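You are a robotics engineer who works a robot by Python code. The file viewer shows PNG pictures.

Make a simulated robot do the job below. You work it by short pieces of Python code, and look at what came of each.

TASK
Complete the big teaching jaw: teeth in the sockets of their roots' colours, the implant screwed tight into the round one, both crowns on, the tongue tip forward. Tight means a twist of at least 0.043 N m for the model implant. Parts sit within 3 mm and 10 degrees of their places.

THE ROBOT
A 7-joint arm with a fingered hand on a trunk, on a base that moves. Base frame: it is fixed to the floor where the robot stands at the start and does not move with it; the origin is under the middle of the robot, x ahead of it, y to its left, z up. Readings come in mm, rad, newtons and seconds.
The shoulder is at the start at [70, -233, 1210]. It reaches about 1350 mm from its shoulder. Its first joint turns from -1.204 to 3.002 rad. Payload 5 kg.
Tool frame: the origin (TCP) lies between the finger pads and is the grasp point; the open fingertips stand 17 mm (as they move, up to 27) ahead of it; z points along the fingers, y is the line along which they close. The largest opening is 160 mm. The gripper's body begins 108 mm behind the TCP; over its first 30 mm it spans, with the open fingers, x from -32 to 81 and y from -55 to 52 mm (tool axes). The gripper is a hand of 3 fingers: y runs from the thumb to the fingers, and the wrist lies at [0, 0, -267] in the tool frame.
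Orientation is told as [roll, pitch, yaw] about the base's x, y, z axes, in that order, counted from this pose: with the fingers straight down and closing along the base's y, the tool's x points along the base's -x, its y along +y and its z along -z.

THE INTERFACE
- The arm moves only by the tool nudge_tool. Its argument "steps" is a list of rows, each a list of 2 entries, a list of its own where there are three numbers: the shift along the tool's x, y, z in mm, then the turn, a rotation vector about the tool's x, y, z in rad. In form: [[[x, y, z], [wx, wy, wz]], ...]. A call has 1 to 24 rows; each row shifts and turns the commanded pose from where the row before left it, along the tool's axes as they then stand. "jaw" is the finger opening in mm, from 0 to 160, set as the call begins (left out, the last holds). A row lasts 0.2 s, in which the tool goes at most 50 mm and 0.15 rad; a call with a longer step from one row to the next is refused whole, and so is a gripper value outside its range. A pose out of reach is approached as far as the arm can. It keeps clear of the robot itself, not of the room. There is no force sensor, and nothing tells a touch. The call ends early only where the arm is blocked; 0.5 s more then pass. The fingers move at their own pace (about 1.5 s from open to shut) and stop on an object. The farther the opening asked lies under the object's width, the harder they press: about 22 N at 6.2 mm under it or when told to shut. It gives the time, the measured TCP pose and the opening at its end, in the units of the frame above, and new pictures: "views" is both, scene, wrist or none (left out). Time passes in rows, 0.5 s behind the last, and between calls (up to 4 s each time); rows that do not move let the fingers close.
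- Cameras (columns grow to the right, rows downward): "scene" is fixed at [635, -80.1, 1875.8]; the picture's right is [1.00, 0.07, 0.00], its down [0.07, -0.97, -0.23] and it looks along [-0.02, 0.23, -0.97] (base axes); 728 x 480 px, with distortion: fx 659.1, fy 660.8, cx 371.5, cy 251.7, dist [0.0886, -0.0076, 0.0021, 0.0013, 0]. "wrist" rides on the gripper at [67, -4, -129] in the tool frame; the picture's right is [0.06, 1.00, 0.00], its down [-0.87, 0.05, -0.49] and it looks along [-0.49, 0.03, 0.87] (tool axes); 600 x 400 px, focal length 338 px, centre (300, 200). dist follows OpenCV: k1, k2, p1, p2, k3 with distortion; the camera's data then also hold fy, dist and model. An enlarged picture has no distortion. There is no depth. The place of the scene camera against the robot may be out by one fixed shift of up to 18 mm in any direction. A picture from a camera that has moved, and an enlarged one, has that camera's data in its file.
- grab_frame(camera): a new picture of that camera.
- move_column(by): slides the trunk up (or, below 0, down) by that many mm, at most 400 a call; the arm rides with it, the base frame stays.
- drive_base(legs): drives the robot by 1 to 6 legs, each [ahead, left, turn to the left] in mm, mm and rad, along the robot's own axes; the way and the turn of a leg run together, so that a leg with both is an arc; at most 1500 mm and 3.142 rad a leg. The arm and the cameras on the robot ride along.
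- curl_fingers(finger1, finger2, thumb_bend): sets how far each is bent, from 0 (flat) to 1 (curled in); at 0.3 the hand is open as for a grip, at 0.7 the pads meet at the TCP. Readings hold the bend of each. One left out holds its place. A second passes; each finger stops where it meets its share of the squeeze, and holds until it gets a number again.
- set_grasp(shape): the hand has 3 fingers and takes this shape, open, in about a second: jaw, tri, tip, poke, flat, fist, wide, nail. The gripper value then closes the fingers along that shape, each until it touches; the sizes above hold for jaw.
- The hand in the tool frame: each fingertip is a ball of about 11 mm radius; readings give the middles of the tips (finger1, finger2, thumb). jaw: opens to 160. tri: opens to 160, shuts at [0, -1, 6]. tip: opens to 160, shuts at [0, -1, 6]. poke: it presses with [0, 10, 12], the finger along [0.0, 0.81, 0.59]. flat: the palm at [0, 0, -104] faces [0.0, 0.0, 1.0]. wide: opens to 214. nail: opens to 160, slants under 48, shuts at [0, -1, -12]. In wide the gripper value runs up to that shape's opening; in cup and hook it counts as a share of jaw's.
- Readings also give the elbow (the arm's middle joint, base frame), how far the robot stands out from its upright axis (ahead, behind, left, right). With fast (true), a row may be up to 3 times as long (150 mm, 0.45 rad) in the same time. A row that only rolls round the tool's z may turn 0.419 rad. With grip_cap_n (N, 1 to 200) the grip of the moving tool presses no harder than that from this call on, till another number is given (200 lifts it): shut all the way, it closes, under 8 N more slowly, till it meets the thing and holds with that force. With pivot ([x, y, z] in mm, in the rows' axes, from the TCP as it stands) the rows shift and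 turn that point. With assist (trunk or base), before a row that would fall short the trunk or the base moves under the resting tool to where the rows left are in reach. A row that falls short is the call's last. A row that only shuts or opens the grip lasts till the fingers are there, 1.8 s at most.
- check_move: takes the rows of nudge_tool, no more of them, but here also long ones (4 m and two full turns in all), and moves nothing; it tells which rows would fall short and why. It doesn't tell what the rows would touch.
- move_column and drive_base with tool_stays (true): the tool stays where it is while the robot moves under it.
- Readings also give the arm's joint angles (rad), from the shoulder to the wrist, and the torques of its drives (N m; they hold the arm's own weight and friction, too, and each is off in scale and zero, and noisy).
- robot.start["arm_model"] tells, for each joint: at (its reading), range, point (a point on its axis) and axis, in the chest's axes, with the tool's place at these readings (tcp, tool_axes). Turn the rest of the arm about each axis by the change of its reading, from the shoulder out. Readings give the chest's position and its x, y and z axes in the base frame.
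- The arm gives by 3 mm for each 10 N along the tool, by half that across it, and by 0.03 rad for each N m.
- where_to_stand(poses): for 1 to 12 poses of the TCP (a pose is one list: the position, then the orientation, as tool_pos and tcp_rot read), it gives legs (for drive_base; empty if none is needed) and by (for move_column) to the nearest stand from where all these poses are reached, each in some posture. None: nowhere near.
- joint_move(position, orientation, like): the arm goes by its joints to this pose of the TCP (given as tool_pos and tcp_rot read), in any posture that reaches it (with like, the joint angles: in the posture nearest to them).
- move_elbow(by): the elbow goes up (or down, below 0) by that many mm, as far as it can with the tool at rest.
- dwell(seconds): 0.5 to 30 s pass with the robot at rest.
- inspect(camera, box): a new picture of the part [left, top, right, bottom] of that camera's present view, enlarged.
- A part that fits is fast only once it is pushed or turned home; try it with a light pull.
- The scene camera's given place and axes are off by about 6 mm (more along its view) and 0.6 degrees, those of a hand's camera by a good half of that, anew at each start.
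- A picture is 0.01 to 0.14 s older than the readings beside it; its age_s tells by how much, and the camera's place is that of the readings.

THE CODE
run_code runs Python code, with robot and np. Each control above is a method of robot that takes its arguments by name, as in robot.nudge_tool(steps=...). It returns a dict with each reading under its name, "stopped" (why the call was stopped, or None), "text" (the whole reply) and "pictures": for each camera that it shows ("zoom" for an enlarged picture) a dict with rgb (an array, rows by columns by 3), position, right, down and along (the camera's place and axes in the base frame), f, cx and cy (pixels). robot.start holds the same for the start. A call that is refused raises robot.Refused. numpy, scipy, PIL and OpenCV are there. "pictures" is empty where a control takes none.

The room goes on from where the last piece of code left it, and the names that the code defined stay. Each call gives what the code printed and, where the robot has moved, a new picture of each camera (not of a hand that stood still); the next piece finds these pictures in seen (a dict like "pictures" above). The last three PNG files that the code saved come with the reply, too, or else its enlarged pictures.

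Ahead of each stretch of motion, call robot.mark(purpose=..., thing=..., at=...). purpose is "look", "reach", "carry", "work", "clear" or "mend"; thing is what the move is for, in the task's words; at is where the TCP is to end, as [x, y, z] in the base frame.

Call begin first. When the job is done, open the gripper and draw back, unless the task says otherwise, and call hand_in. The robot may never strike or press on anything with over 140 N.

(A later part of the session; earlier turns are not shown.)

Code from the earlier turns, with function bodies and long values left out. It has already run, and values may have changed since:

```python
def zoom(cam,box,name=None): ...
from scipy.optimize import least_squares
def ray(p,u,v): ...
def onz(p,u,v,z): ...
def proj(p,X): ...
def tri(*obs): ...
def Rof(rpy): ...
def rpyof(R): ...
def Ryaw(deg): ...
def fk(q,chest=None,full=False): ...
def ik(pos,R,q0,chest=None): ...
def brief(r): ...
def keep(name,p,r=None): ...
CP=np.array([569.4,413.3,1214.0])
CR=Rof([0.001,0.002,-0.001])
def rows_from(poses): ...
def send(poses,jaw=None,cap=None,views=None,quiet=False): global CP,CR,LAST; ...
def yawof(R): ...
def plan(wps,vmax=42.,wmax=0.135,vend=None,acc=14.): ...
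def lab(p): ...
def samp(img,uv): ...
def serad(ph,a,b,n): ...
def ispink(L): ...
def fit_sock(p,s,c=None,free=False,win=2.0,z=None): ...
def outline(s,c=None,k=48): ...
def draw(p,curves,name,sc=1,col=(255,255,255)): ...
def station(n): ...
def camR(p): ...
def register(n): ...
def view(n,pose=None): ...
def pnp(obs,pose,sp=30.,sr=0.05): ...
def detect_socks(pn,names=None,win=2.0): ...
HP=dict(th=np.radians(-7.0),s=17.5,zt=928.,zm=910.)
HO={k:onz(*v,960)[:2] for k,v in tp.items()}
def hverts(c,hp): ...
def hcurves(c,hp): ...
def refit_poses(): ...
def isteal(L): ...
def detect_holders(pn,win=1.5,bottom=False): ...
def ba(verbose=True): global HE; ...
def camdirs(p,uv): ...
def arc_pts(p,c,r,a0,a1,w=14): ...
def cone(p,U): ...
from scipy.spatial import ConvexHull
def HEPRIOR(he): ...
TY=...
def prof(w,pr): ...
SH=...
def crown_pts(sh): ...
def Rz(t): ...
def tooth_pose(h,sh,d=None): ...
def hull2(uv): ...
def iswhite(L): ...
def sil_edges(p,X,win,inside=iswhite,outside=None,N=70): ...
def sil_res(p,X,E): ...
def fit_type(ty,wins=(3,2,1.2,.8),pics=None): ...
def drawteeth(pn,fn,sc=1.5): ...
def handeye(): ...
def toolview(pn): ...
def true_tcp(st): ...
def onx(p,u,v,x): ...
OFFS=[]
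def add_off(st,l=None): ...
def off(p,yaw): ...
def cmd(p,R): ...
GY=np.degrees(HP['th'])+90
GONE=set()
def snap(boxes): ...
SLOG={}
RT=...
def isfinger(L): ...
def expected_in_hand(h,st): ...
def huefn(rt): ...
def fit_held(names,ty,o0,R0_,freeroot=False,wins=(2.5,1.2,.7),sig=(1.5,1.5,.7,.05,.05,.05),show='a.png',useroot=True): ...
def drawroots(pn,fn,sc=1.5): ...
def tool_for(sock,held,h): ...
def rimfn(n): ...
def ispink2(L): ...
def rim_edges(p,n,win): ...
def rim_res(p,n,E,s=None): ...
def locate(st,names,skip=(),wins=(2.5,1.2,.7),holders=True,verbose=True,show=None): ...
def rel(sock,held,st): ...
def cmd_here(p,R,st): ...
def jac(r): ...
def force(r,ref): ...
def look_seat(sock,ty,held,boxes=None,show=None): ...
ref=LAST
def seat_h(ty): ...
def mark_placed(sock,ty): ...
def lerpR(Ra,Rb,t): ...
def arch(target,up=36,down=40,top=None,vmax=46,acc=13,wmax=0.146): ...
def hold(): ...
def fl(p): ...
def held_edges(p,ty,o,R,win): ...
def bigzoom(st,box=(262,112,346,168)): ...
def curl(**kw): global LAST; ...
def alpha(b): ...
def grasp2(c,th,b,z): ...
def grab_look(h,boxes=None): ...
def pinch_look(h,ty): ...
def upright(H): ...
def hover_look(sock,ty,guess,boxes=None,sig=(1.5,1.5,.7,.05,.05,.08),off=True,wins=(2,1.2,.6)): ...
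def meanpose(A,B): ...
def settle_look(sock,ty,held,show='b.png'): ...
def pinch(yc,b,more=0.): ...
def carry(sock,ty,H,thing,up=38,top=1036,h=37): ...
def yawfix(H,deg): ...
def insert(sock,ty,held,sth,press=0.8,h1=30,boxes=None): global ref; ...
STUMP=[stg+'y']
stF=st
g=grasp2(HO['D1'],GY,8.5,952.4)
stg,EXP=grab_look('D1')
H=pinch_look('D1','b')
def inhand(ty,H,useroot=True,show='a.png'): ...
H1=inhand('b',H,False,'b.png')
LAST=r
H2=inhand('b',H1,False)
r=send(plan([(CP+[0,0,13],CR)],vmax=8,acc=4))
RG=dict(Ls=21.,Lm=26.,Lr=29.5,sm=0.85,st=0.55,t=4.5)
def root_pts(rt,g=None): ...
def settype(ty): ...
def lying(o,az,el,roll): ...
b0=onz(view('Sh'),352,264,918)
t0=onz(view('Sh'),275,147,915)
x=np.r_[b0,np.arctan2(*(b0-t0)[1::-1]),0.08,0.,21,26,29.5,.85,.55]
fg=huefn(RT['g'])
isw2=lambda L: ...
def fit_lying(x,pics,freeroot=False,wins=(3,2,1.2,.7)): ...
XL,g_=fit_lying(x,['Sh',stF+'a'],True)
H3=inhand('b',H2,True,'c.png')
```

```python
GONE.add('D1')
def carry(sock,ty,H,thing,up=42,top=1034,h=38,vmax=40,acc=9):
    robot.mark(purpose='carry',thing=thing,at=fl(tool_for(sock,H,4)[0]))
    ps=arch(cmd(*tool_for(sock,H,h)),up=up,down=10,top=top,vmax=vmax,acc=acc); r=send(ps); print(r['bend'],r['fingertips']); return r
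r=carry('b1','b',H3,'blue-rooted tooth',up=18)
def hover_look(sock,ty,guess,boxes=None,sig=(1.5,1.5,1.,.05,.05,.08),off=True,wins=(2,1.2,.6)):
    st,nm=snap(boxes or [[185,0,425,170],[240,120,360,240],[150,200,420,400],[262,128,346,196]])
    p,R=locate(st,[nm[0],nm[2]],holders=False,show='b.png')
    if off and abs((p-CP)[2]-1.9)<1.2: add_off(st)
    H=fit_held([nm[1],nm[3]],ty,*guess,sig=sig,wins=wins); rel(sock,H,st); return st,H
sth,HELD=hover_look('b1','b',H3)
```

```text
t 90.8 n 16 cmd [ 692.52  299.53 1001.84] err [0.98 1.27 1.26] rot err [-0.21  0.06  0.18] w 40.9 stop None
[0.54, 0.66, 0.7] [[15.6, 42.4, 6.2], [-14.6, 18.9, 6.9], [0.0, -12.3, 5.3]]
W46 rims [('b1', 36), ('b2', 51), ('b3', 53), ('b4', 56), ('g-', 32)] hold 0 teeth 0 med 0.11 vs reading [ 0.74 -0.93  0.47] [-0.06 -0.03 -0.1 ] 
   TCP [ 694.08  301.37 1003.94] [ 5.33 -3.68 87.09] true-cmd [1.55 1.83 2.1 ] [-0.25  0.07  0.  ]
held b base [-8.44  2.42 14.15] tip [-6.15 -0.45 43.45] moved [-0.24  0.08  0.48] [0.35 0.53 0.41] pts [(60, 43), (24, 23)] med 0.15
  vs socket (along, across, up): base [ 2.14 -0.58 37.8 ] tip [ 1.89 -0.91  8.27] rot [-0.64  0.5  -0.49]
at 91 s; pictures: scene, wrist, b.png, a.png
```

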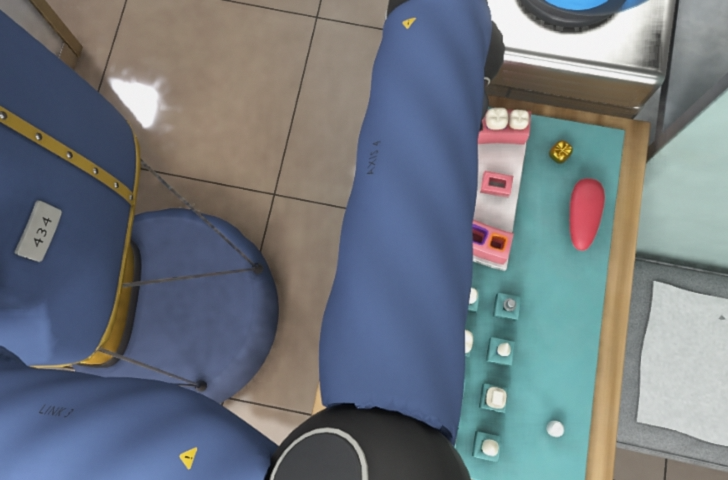

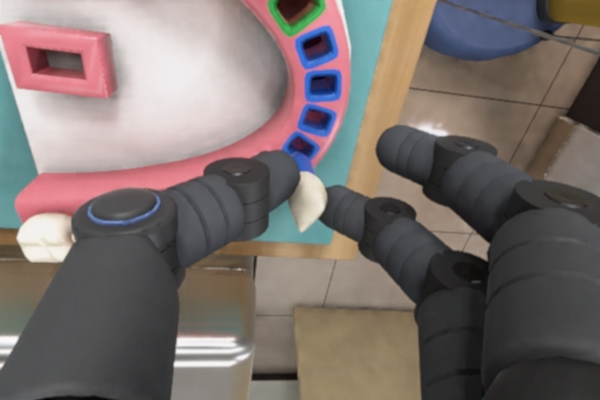

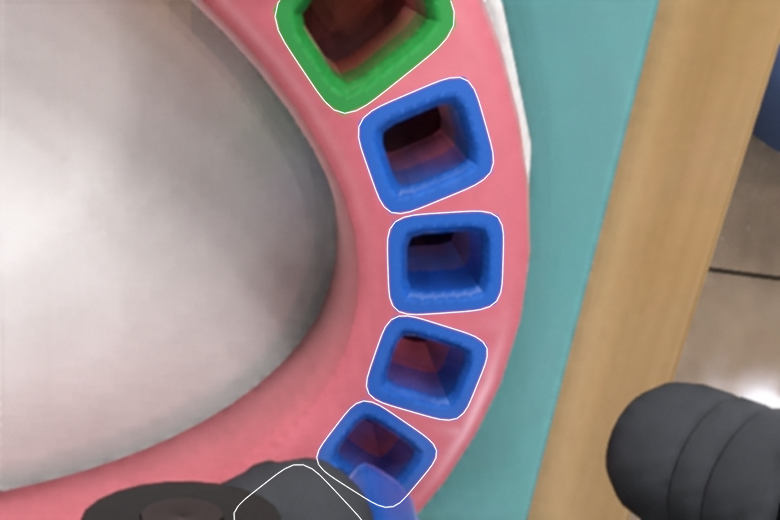

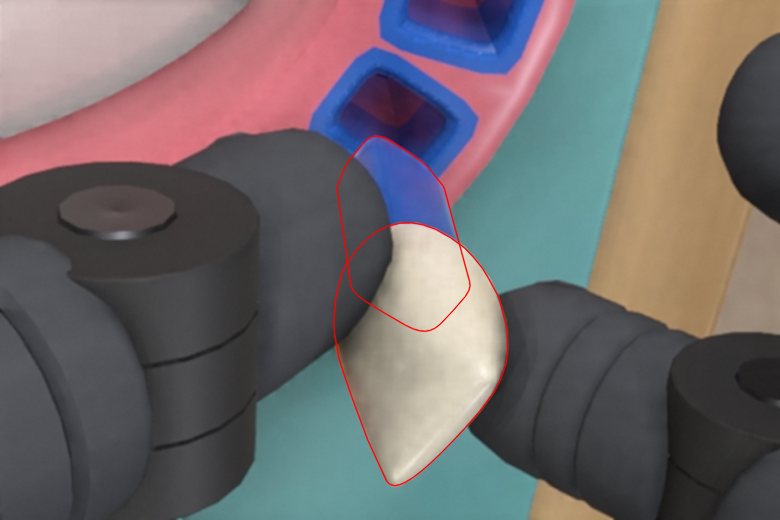

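```python
def insert(sock,ty,held,sth,h1=30,boxes=None,tips=(1,2),zmin=965.6,press=0.5):
    global ref
    ref=LAST; dz=(true_tcp(sth)[0]-SLOG[sth]['cp'])[2]
    p,R=tool_for(sock,held,0); low=min((p+R@np.array(LAST['fingertips'][i]))[2]-(0.5 if i==2 else 0) for i in tips)
    h=max(seat_h(ty)-press,zmin-low); print('down to h',round(h,2))
    a1=cmd_here(*tool_for(sock,held,h1),sth); a2=cmd_here(*tool_for(sock,held,h+dz-2.0),sth)
    r=send(plan([a1,a2],vmax=9,acc=3.5)); print('force',force(r,ref),r['fingertips'],'seat at',round(seat_h(ty),2))
    return look_seat(sock,ty,held,boxes=boxes or [[185,0,425,170],[240,120,360,240],[150,200,420,400]],show='a.png')
o=insert('b1','b',HELD,sth)
```

```text
down to h 6.55
t 92.3 n 6 cmd [690.93 297.99 970.55] err [0.47 0.21 0.25] rot err [ 0.06  0.14 -0.  ] w 40.9 stop None
force [ 1.32  0.72 -1.24] [[15.6, 42.4, 6.2], [-14.6, 18.9, 6.9], [0.0, -12.3, 5.3]] seat at -0.62
held b base [-8.76  2.35 14.46] tip [-6.85 -0.68 43.77] moved [-0.22 -0.04  0.31] [ 0.24 -0.65 -1.01] pts [(48, 6)] med 0.11
  TCP [691.53 299.56 972.68] true-cmd [0.61 1.57 2.13]
  vs socket (along, across, up): base [-0.39  0.8   6.46] tip [  0.19   1.   -23.06] rot [ 0.37 -1.13  0.88]
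at 92 s; pictures: scene, wrist, a.png
```

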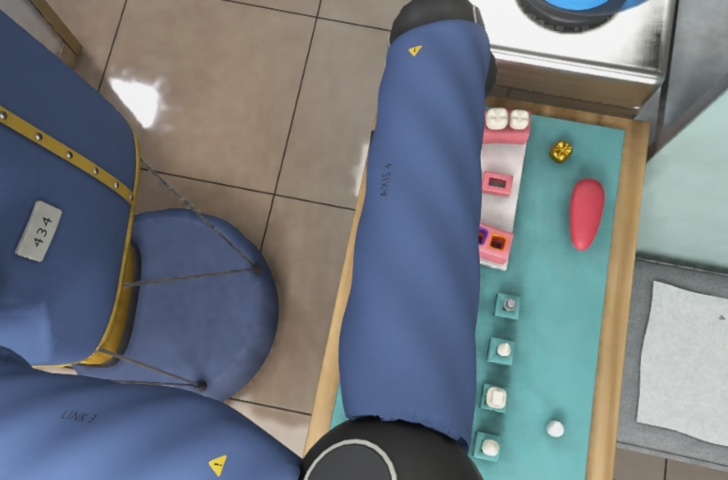

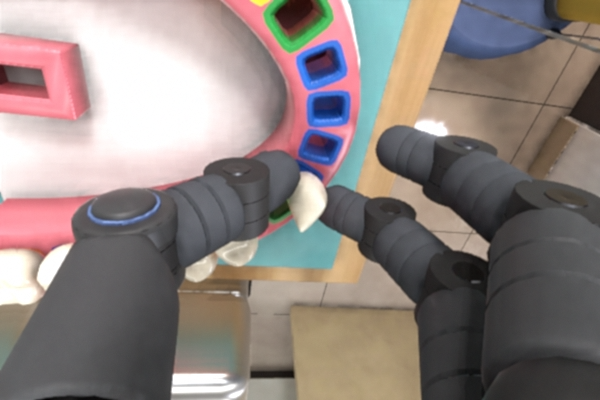

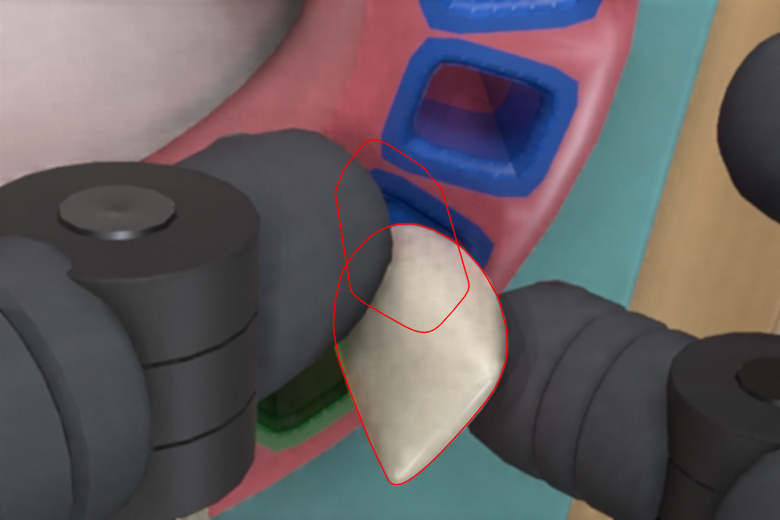

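```python
def release_and_go(sock,ty,thing,f2,tb,nxt,bn,zn,thing2,lim=1.0):
    global stg,EXP,g
    robot.mark(purpose='clear',thing=thing,at=fl(CP))
    r=curl(finger2=f2,thumb_bend=tb); b=settle_look(sock,ty,HELD); mark_placed(sock,ty)
    assert b[0][2]<lim and np.abs(b[0][:2]).max()<2
    g=grasp2(HO[nxt],GY,bn,zn)
    robot.mark(purpose='reach',thing=thing2,at=fl(g[0]))
    ps=arch(cmd(*g),up=34,down=42); r=send(ps); print(r['bend'],r['fingertips'])
    if nxt in TY: stg,EXP=grab_look(nxt)
release_and_go('b1','b','blue-rooted tooth',0.625,0.64,'A2',8.5,952.8,'blue-rooted tooth')
```

```text
t 93.4 bend [0.54, 0.62, 0.64] tips [[15.6, 42.4, 6.2], [-14.8, 27.4, 5.7], [-0.8, -24.6, 4.8]] w 53.4 None
held b base [-8.58  0.74 21.62] tip [-6.28 -1.98 50.93] moved [-0.38 -0.09 -0.09] [-0.21 -0.42  0.28] pts [(76, 11)] med 0.14
settled; seat at -0.62
  vs socket (along, across, up): base [ 0.42  0.23 -0.49] tip [  0.53   0.44 -30.02] rot [ 0.41 -0.2  -0.3 ]
t 95.8 n 10 cmd [717.56  88.99 950.86] err [-2.76  0.31  1.34] rot err [0.05 0.3  0.28] w 52.9 stop None
[0.54, 0.62, 0.64] [[15.6, 42.4, 6.2], [-14.8, 27.4, 5.7], [-0.8, -24.6, 4.8]]
W49 rims [('g-', 39), ('y-', 48), ('rnd', 55), ('pu1', 42)] hold 16 teeth 4 med 0.29 vs reading [0.48 0.68 1.25] [-0.09 -0.05  0.14] 
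   TCP [715.49  89.97 953.41] [  0.41   0.15 108.06] true-cmd [-2.07  0.98  2.55] [-0.09  0.27  0.11]
in hand [-7.91 -1.46 14.81] yaw -25.3
at 96 s; pictures: scene, wrist, b.png, a.png
```

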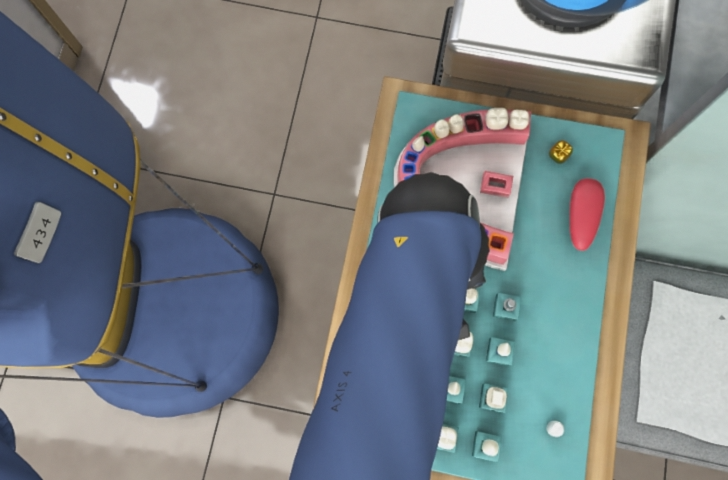

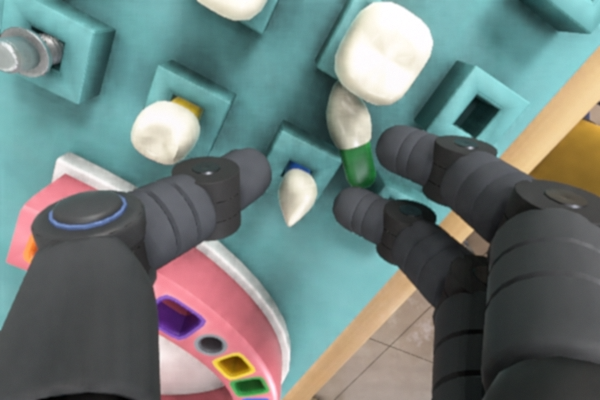

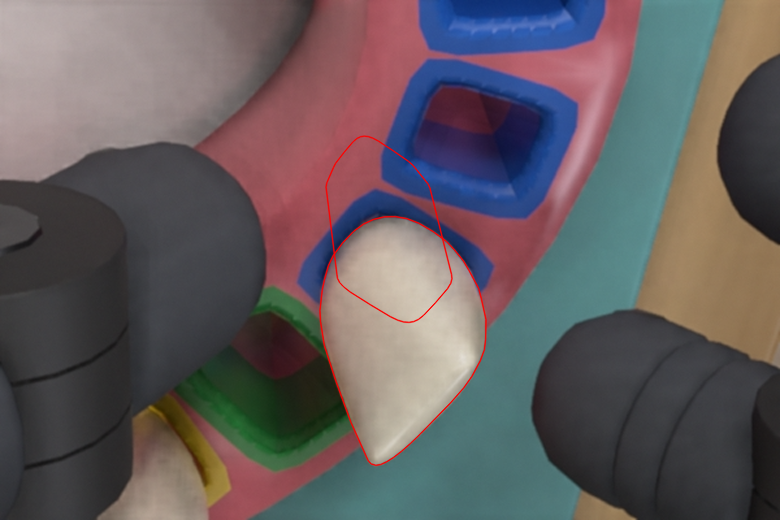

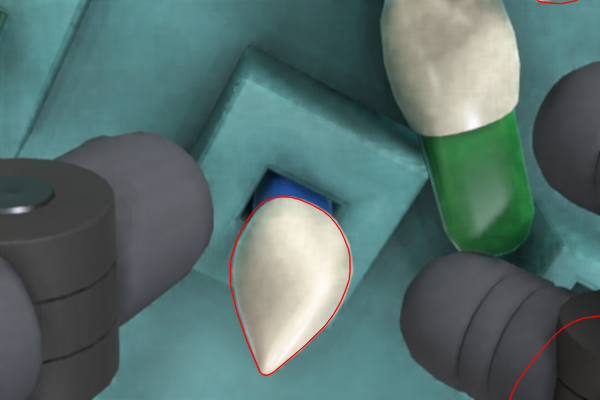

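```python
IMPL=['W3e','Sd','W2b',stg+'y']; keep(stg+'y',zoom('wrist',[0,10,120,100],'c.png'))
CAN=[stg+'x']; keep(stg+'x',zoom('wrist',[280,60,440,200]))
def pinch_lift(h,ty,b,thing,sock,dy=-0.7):
    r=pinch(EXP[0][1]+dy,b,more=8); H=pinch_look(h,ty); GONE.add(h)
    robot.mark(purpose='carry',thing=thing,at=fl(tool_for(sock,H,4)[0]))
    r=send(plan([(CP+[0,0,16],CR)],vmax=10,acc=5)); print(r['bend'],r['fingertips'])
    return inhand(ty,H,True)
H=pinch_lift('A2','b',8.5,'blue-rooted tooth','b2')
```

```text
t 96.9 bend [0.54, 0.7, 0.67] tips [[15.6, 42.4, 6.2], [-14.8, 12.1, 3.9], [-0.7, -17.8, 5.2]] w 46.4 None
holder axis in hand [-7.96 -1.57 14.55]
held b base [-8.48 -2.24 14.52] tip [-8.84 -0.61 44.  ] moved [-0.45 -1.2  -0.01] [-3.55 -0.27  8.31] pts [(64, 0)] med 0.1
t 98.0 n 4 cmd [717.56  88.99 966.86] err [-1.96 -0.59  1.84] rot err [-0.06  0.27  0.28] w 45.9 stop None
[0.54, 0.7, 0.67] [[15.6, 42.4, 6.2], [-15.5, 13.1, 3.5], [-0.1, -16.8, 4.2]]
held b base [-8.   -1.82 13.52] tip [-8.02 -1.61 43.05] moved [ 0.36  0.83 -0.99] [2.76 0.72 2.58] pts [(64, 15)] med 0.14
at 98 s; pictures: scene, wrist, c.png, a.png
```

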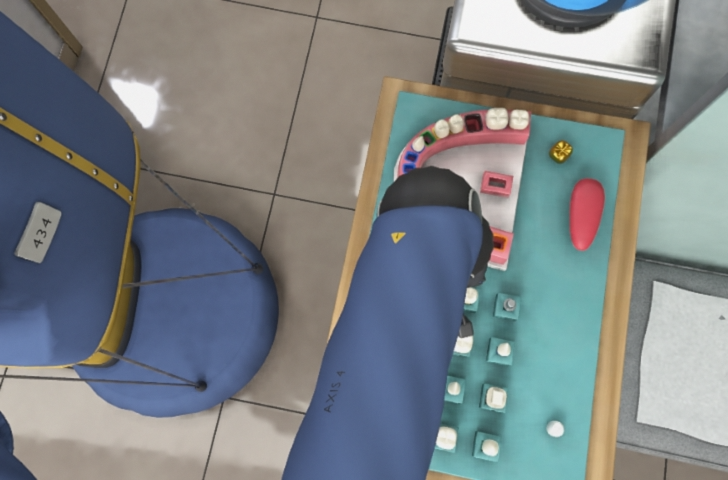

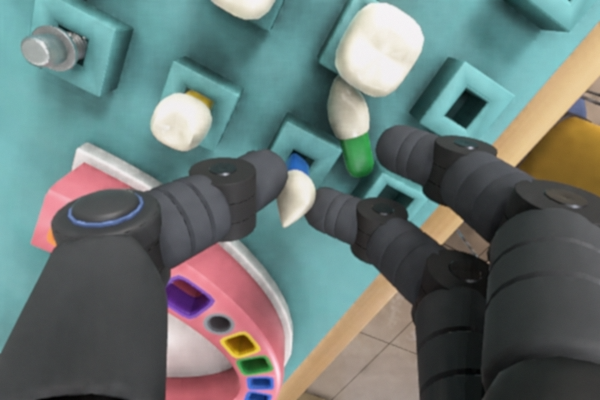

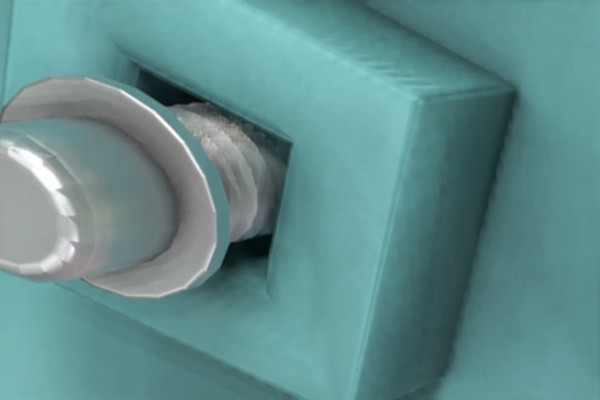

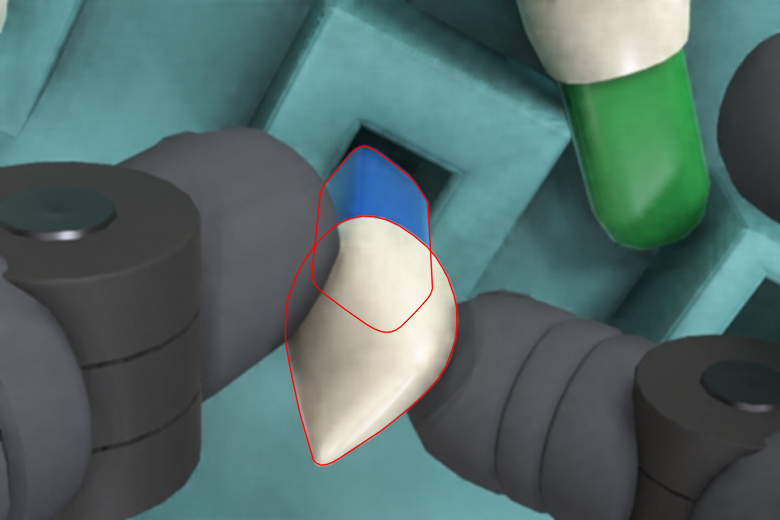

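```python
r=carry('b2','b',H,'blue-rooted tooth',up=26,top=1028)
sth,HELD=hover_look('b2','b',H)
```

```text
t 100.5 n 11 cmd [ 679.73  282.99 1002.28] err [1.27 0.41 1.32] rot err [-0.02  0.26 -0.24] w 45.9 stop None
[0.54, 0.7, 0.67] [[15.6, 42.4, 6.2], [-15.5, 13.1, 3.5], [-0.1, -16.8, 4.2]]
W52 rims [('b2', 30), ('b3', 50), ('b4', 56), ('g-', 57), ('y-', 30)] hold 0 teeth 0 med 0.11 vs reading [ 1.23 -0.84  0.54] [-0.05 -0.07 -0.04] 
   TCP [ 681.03  283.12 1003.76] [ -0.31  -0.03 107.9 ] true-cmd [1.29 0.13 1.48] [-0.19  0.18 -0.34]
held b base [-8.23 -1.78 14.05] tip [-8.02 -1.65 43.58] moved [-0.29  0.06  0.53] [0.16 0.46 1.13] pts [(54, 46), (30, 30)] med 0.13
  vs socket (along, across, up): base [-1.42 -0.22 36.87] tip [-1.56 -0.36  7.35] rot [-0.28  0.27 -1.48]
at 101 s; pictures: scene, wrist, b.png, a.png
```

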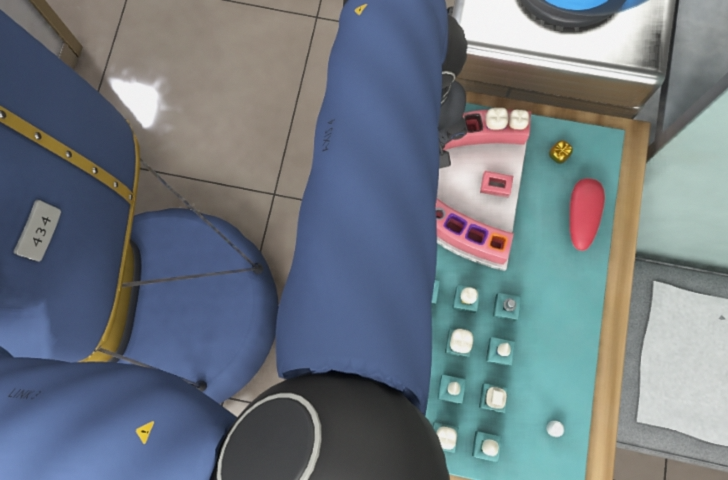

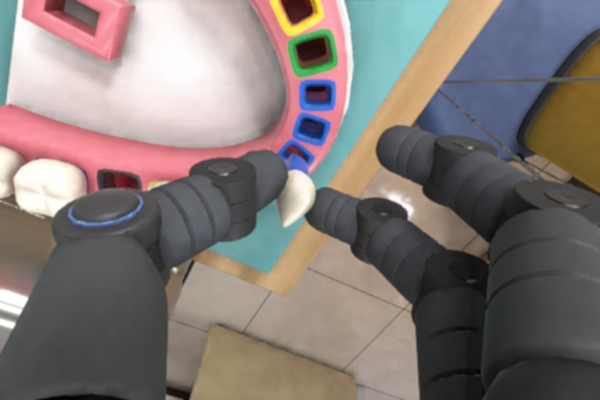

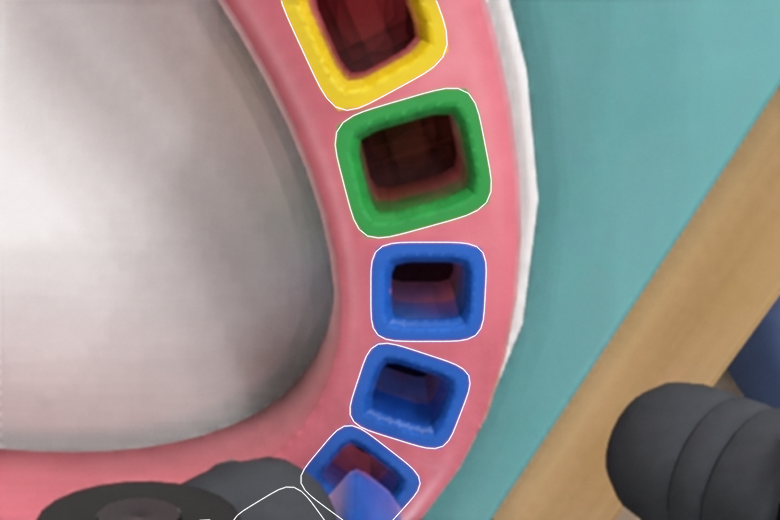

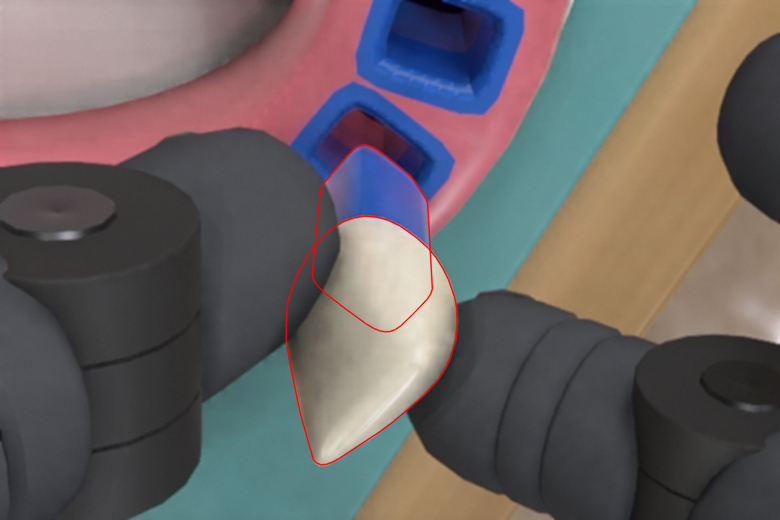

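```python
o=insert('b2','b',HELD,sth)
```

```text
down to h 3.4
t 102.4 n 7 cmd [680.23 284.35 968.23] err [0.27 0.75 2.17] rot err [ 0.24  0.11 -0.46] w 46.8 stop None
force [ 0.25 -1.    5.78] [[15.6, 42.4, 6.2], [-15.5, 13.1, 3.5], [0.0, -17.9, 4.8]] seat at -0.62
held b base [-7.7  -2.04 13.69] tip [-7.   -2.12 43.21] moved [ 0.4  -0.2  -0.36] [ 0.38  0.94 -1.93] pts [(54, 15)] med 0.14
  TCP [680.34 285.76 970.78] true-cmd [0.11 1.41 2.56]
  vs socket (along, across, up): base [0.67 1.01 4.37] tip [  0.6    0.62 -25.16] rot [-0.75  0.15  1.86]
at 102 s; pictures: scene, wrist, a.png
```

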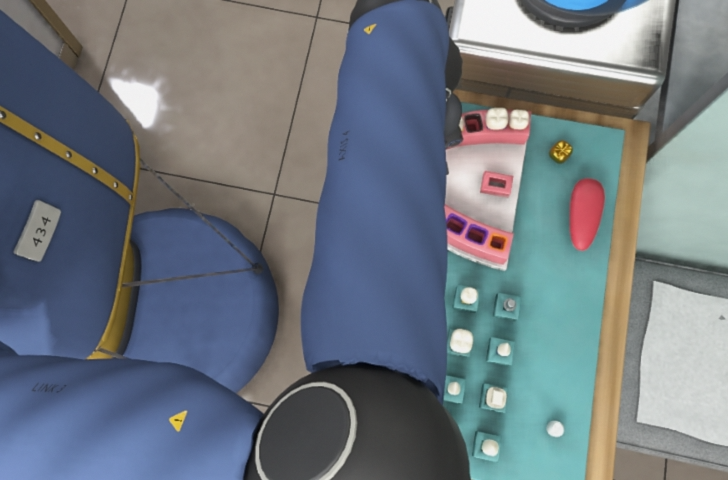

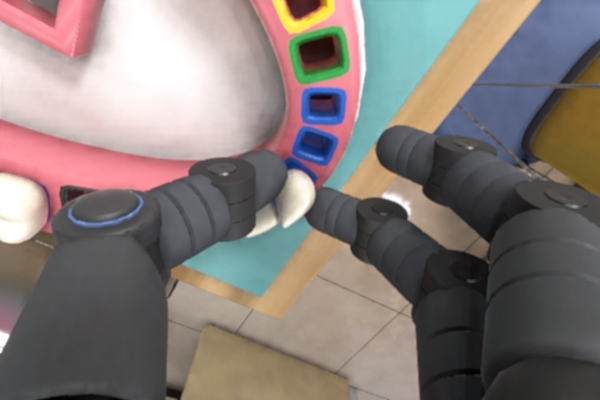

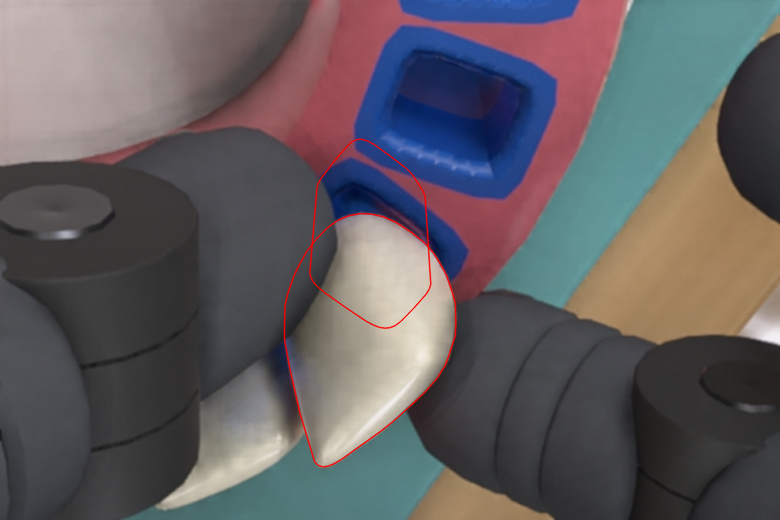

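```python
release_and_go('b2','b','blue-rooted tooth',0.635,0.64,'C3',8.5,952.8,'blue-rooted tooth')
STUMP.append(stg+'y'); keep(stg+'y',zoom('wrist',[110,55,245,185],'c.png'));
```

```text
t 103.7 bend [0.54, 0.63, 0.64] tips [[15.6, 42.4, 6.2], [-14.8, 24.4, 5.9], [0.2, -24.8, 4.9]] w 53.3 None
held b base [-6.57 -1.95 16.94] tip [-6.32 -1.62 46.47] moved [-0.26  0.19 -0.05] [-0.39 -0.29 -1.44] pts [(91, 30)] med 0.13
settled; seat at -0.62
  vs socket (along, across, up): base [ 0.09  0.4  -0.57] tip [  0.09   0.64 -30.09] rot [0.46 0.   1.45]
t 106.7 n 13 cmd [759.36 -49.21 950.72] err [-1.16  1.31 -0.12] rot err [ 0.05  0.12 -0.25] w 52.5 stop None
[0.54, 0.63, 0.64] [[15.6, 42.4, 6.2], [-14.8, 24.4, 5.9], [-0.3, -23.7, 5.3]]
W55 rims [] hold 67 teeth 6 med 0.35 vs reading [-1.06 -0.74  1.36] [ 0.02 -0.1  -0.09] 
   TCP [758.53 -47.88 951.31] [  0.07  -0.12 107.46] true-cmd [-0.83  1.33  0.58] [ 0.12  0.1  -0.39]
in hand [-7.64 -0.45 12.74] yaw -24.7
at 107 s; pictures: scene, wrist, b.png, a.png, c.png
```

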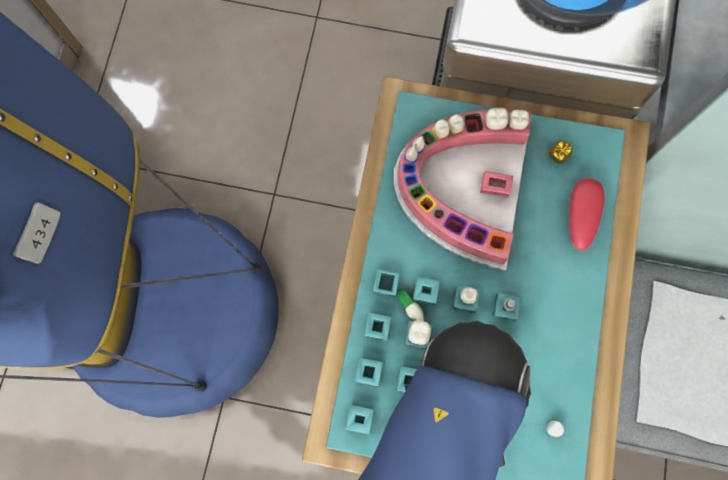

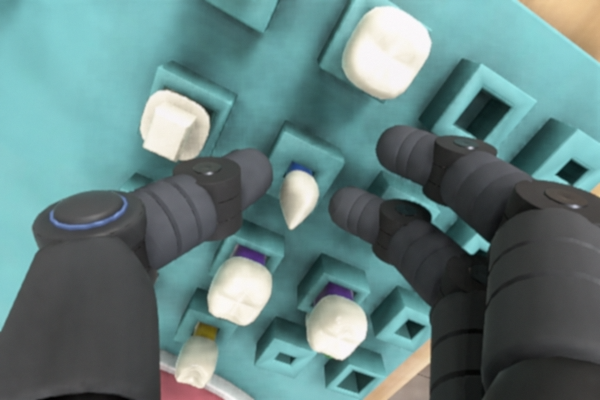

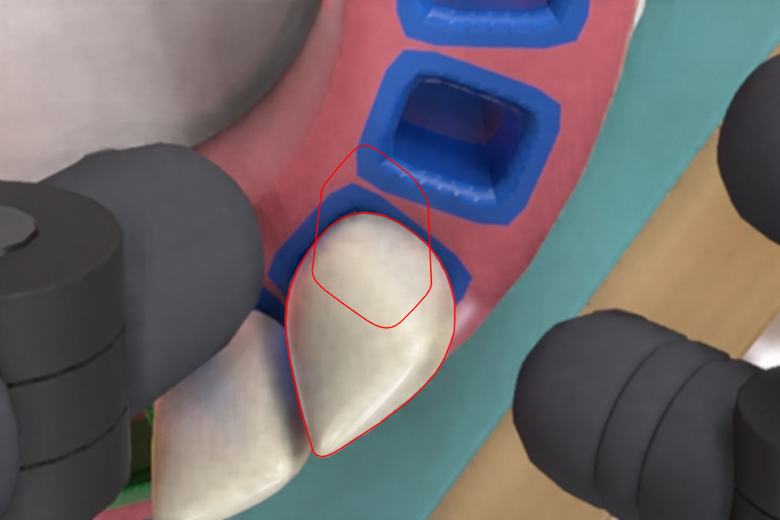

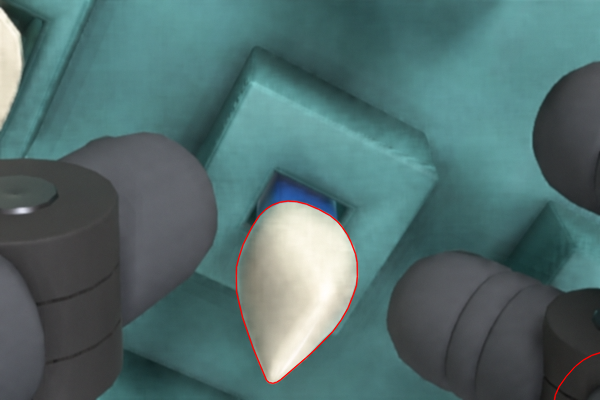

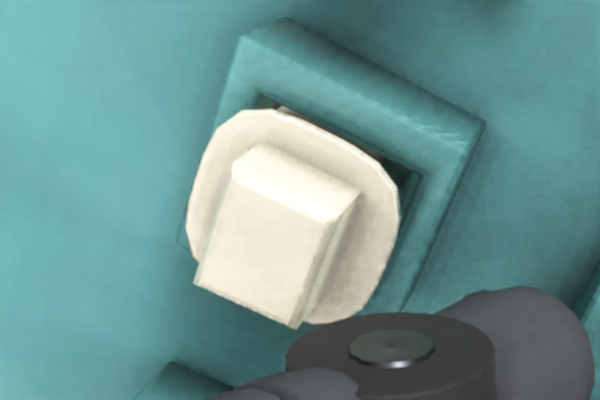

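```python
OFFS.pop()
H=pinch_lift('C3','b',8.5,'blue-rooted tooth','b3',dy=-0.4)
def tilt(H): return np.degrees(np.arccos(-H[1][2,2]))
def firm(b):
    f=np.array(LAST['fingertips']); D=np.linalg.norm(f[1]-f[2]); print('tip distance',D.round(1),'over width',(D-2*b).round(1)); return D-2*b
assert firm(8.5)<18 and tilt(H)<9 and H[0][2]<16
r=carry('b3','b',H,'blue-rooted tooth',up=28,top=1030)
sth,HELD=hover_look('b3','b',H)
```

```text
t 107.9 bend [0.54, 0.69, 0.67] tips [[15.6, 42.4, 6.2], [-14.9, 13.9, 4.9], [0.3, -16.3, 4.6]] w 45.5 None
holder axis in hand [-7.18 -0.28 12.81]
held b base [-7.27 -0.68 12.8 ] tip [-6.94  0.02 42.32] moved [-0.13 -0.56 -0.01] [-1.37  0.47  8.03] pts [(57, 5)] med 0.08
t 109.0 n 4 cmd [759.36 -49.21 966.72] err [0.84 0.71 1.68] rot err [ 0.05  0.12 -0.25] w 44.3 stop None
[0.54, 0.68, 0.67] [[15.6, 42.4, 6.2], [-15.2, 14.9, 5.6], [-0.4, -15.2, 4.7]]
held b base [-6.69 -0.26 11.84] tip [-5.5  -1.99 41.29] moved [ 0.38  0.98 -0.94] [4.72 1.67 0.27] pts [(60, 22)] med 0.22
tip distance 33.6 over width 16.6
t 112.3 n 14 cmd [ 681.39  268.71 1000.86] err [1.31 0.89 2.64] rot err [ 0.02  0.05 -0.08] w 44.4 stop None
[0.54, 0.68, 0.67] [[15.6, 42.4, 6.2], [-15.2, 14.9, 5.6], [-0.4, -15.2, 4.7]]
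W58 rims [('b3', 34), ('b4', 55), ('g-', 57), ('y-', 57)] hold 0 teeth 0 med 0.11 vs reading [ 0.95 -0.29 -0.49] [-0.04 -0.07 -0.06] 
   TCP [ 682.31  270.14 1004.24] [  3.16  -2.33 126.36] true-cmd [0.92 1.43 3.38] [-0.05  0.01 -0.17]
held b base [-7.01 -0.16 12.69] tip [-5.16 -2.24 42.08] moved [-0.44  0.18  0.85] [0.87 1.06 3.78] pts [(31, 45), (28, 30)] med 0.14
  vs socket (along, across, up): base [ 1.37  0.6  39.01] tip [ 1.07 -0.14  9.49] rot [-1.46  0.54 -3.62]
at 112 s; pictures: scene, wrist, b.png, a.png
```

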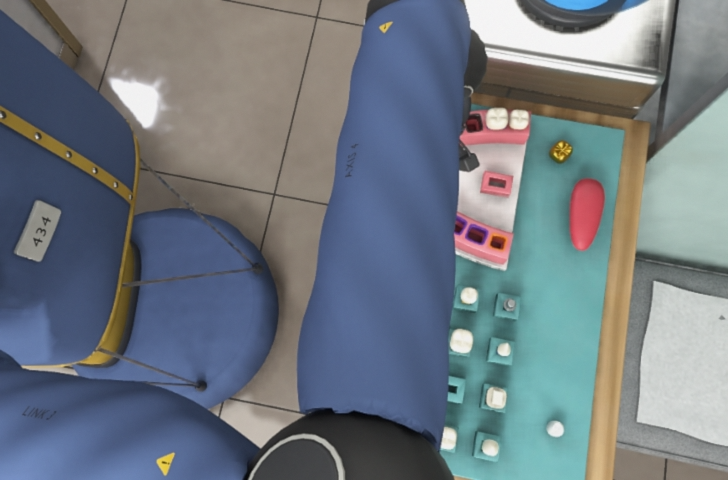

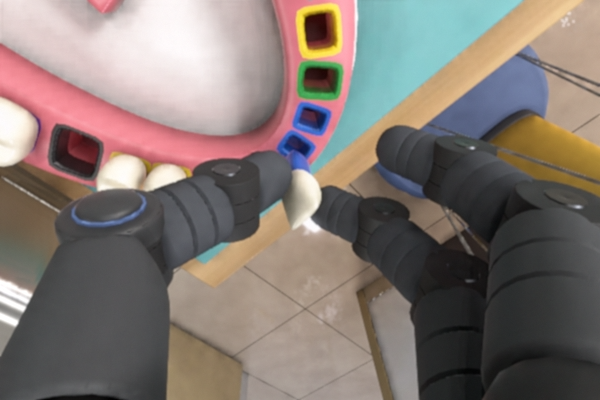

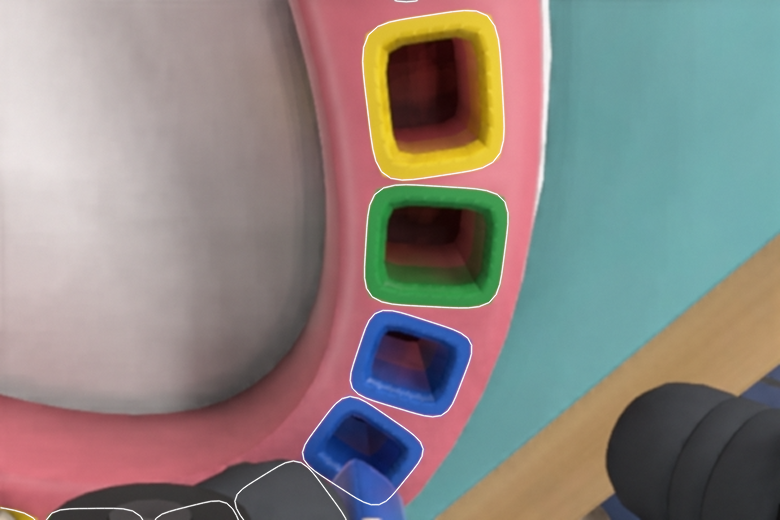

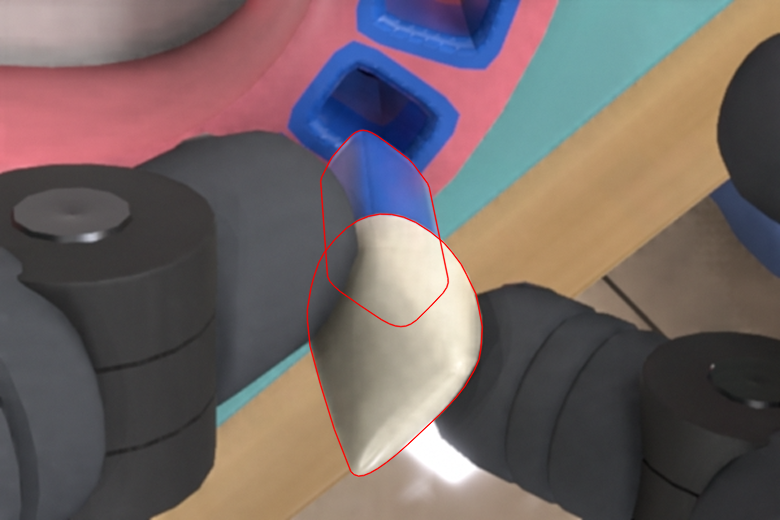

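```python
o=insert('b3','b',HELD,sth,zmin=966.4)
print(STUMP)
v1,v2,v3=view(STUMP[0]),view(STUMP[1]),view(STUMP[2]); sf=view('Sf')
Q=Rz(HP['th']); loc=lambda X:np.r_[(Q.T@(X-np.r_[HO['C4'],0]))]
for nme,obs in {'top -x-y':((sf,151,136),(v1,121,180),(v2,261,180),(v3,326,222)),'top -x+y':((sf,160,64),(v1,104,318),(v2,240,303),(v3,290,325)),'top +x-y':((sf,207,144),(v2,159,135),(v3,234,180)),'top +x+y':((sf,216,72),(v2,137,257),(v3,195,284)),'foot -x-y':((sf,146,134),(v1,176,167),(v2,304,168),(v3,360,194))}.items():
    X,e=tri(*obs); print(nme,loc(X),e)
```

```text
down to h 7.57
t 114.0 n 6 cmd [682.74 267.61 970.62] err [0.66 1.79 0.38] rot err [ 0.13 -0.1   0.11] w 44.3 stop None
force [ 1.08  0.46 -2.09] [[15.6, 42.4, 6.2], [-15.2, 14.9, 5.6], [-0.4, -15.2, 4.7]] seat at -0.62
held b base [-7.03 -0.08 12.79] tip [-5.19 -2.11 42.19] moved [-0.02  0.07  0.1 ] [-0.11 -0.01 -0.34] pts [(52, 18)] med 0.12
  TCP [682.98 269.55 972.32] true-cmd [0.24 1.94 1.7 ]
  vs socket (along, across, up): base [0.52 0.77 7.19] tip [  0.57   0.87 -22.33] rot [ 0.18 -0.09  0.53]
['W36y', 'W39y', 'W55y']
top -x-y [ -6.89  -8.63 952.8 ] [1.0, 0.9, 0.6, 1.2]
top -x+y [ -6.96   8.05 952.35] [0.9, 0.2, 0.4, 0.8]
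top +x-y [  5.44  -8.48 954.55] [0.4, 0.4, 0.1]
top +x+y [  6.27   8.43 952.29] [0.5, 0.2, 0.3]
foot -x-y [ -6.78  -8.73 941.29] [0.1, 0.1, 0.1, 0.1]
at 114 s; pictures: scene, wrist, a.png
```

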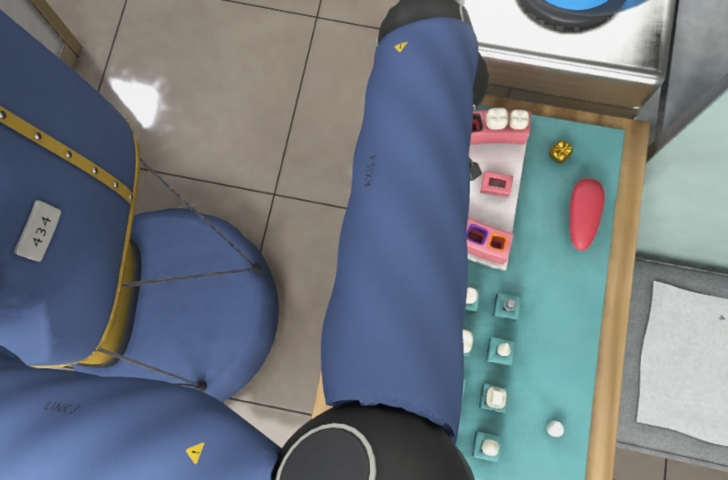

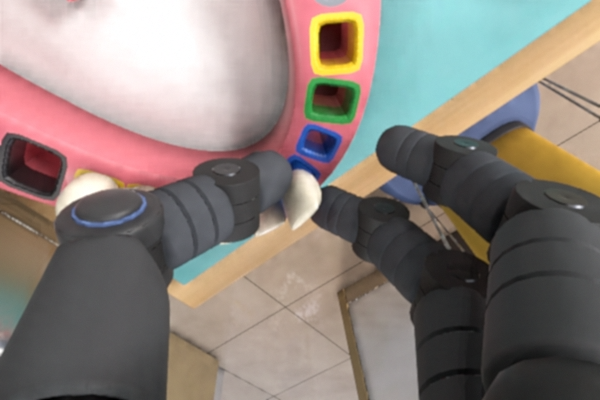

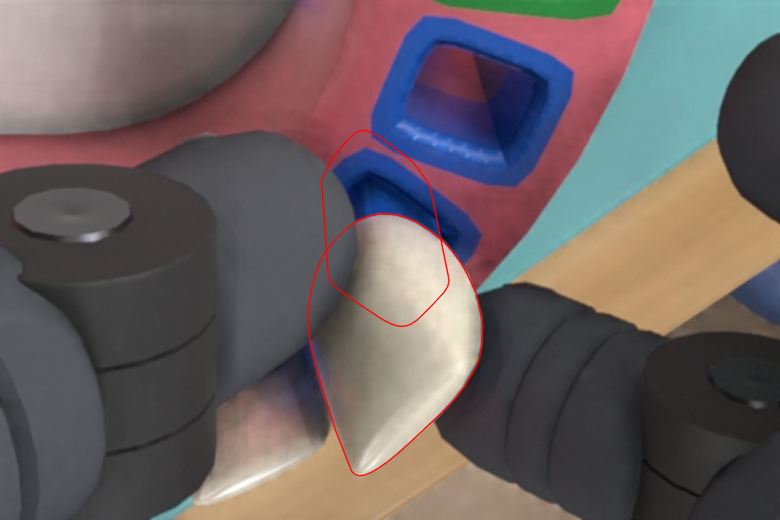

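```python
print('hole',loc(onz(v3,259,94,HP['zt'])),loc(onz(v3,423,175,HP['zt'])),loc(onz(v2,391,165,HP['zt'])),loc(onz(v2,358,303,HP['zt'])))
_cp=crown_pts
def crown_pts(sh):
    P=_cp(sh)
    if 'core' in sh:
        a,b,h=sh['core']; P=np.r_[P,[[sx*a,sy*b,h] for sx in(-1,1) for sy in(-1,1)]]
    return P
SH['blk']=dict(z0=938.7,H=2.6,n=3.1,a=np.array([14.,14.2]),b=np.array([13.2,13.4]),fr=np.array([0,1.]),core=(8.4,6.6,14.3))
TY['C4']='blk'; RT['blk']['dz']=0.
def fit_stump():
    sh=SH['blk']
    for win in(2,1.2,.7):
        o,R=tooth_pose('C4',sh); X=crown_pts(sh)@R.T+o
        ob=[(view(pn),)+sil_edges(view(pn),X,win,N=120) for pn in STUMP+['Sf']]
        def un(x): return dict(sh,a=x[0:2],b=x[2:4],n=x[4],H=x[5],core=tuple(x[6:9]))
        def res(x):
            X=crown_pts(un(x))@R.T+o; r=np.concatenate([sil_res(p,X,E)*mp/.2 for p,E,mp in ob])
            return np.r_[np.sign(r)*np.sqrt(np.log1p(r*r)),(x-x0)/.5]
        x0=np.r_[sh['a'],sh['b'],sh['n'],sh['H'],sh['core']]; sh.update(un(least_squares(res,x0).x))
    print(sh)
fit_stump(); drawteeth(STUMP[1],'a.png',1); drawteeth(STUMP[2],'b.png',1)
```

```text
hole [ 12.14 -10.56 928.41] [-12.47 -10.69 928.41] [-12.64 -10.96 928.41] [-12.56   9.68 928.41]
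{'z0': 938.7, 'H': np.float64(1.7673601079416759), 'n': np.float64(3.1481546771928715), 'a': array([13.84, 13.62]), 'b': array([13.14, 13.53]), 'fr': array([0., 1.]), 'core': (np.float64(8.27120499972647), np.float64(6.249811578470534), np.float64(13.855935475889494))}
at 114 s; pictures: a.png, b.png
```

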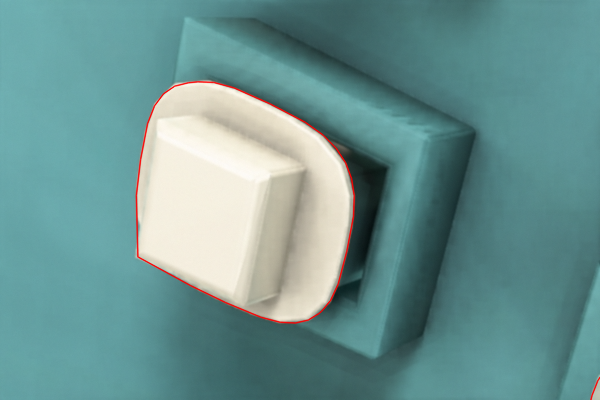

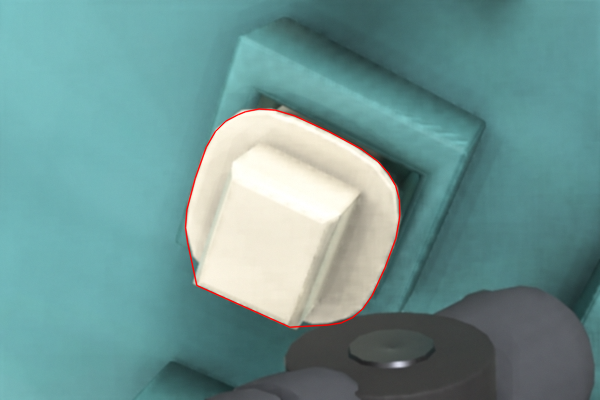

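```python
def grasp3(c,th,z,dy=0.6): R=Ryaw(th); return np.r_[c[:2],z]-R@[0,dy,0],R
robot.mark(purpose='clear',thing='blue-rooted tooth',at=fl(CP))
r=send(hold(),jaw=35); b=settle_look('b3','b',HELD); mark_placed('b3','b'); assert b[0][2]<1
g=grasp3(HO['C4'],GY,945.8)
robot.mark(purpose='reach',thing='black-rooted tooth',at=fl(g[0]))
r=send(arch(cmd(*g),up=34,down=46)); print(r['fingertips'])
stg,EXP=grab_look('C4')
```

```text
t 115.3 n 1 cmd [682.74 267.61 970.62] err [0.76 1.99 0.38] rot err [ 0.17 -0.07  0.11] w 39.9 stop None
held b base [-6.01 -0.54 20.77] tip [-4.17 -2.23 50.19] moved [-0.5  -0.14  0.31] [-1.06  0.1  -4.53] pts [(79, 18)] med 0.22
settled; seat at -0.62
  vs socket (along, across, up): base [ 0.3   0.41 -0.89] tip [  0.13   0.78 -30.41] rot [0.74 0.29 4.58]
t 118.4 n 13 cmd [817.42 -49.66 943.81] err [-1.72  0.06  1.99] rot err [ 0.31 -0.08 -0.26] w 36.0 stop None
[[15.1, 28.2, 5.4], [-15.6, 28.6, 6.0], [0.1, -28.9, 4.9]]
W61 rims [] hold 105 teeth 5 med 0.34 vs reading [-0.3  -0.8   0.74] [-0.11 -0.11 -0.12] 
   TCP [816.08 -48.98 946.54] [-0.1  -0.01 82.4 ] true-cmd [-1.34  0.67  2.73] [ 0.03 -0.08 -0.42]
in hand [-0.76  0.15  7.84] yaw 0.3
at 118 s; pictures: scene, wrist, b.png, a.png
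```

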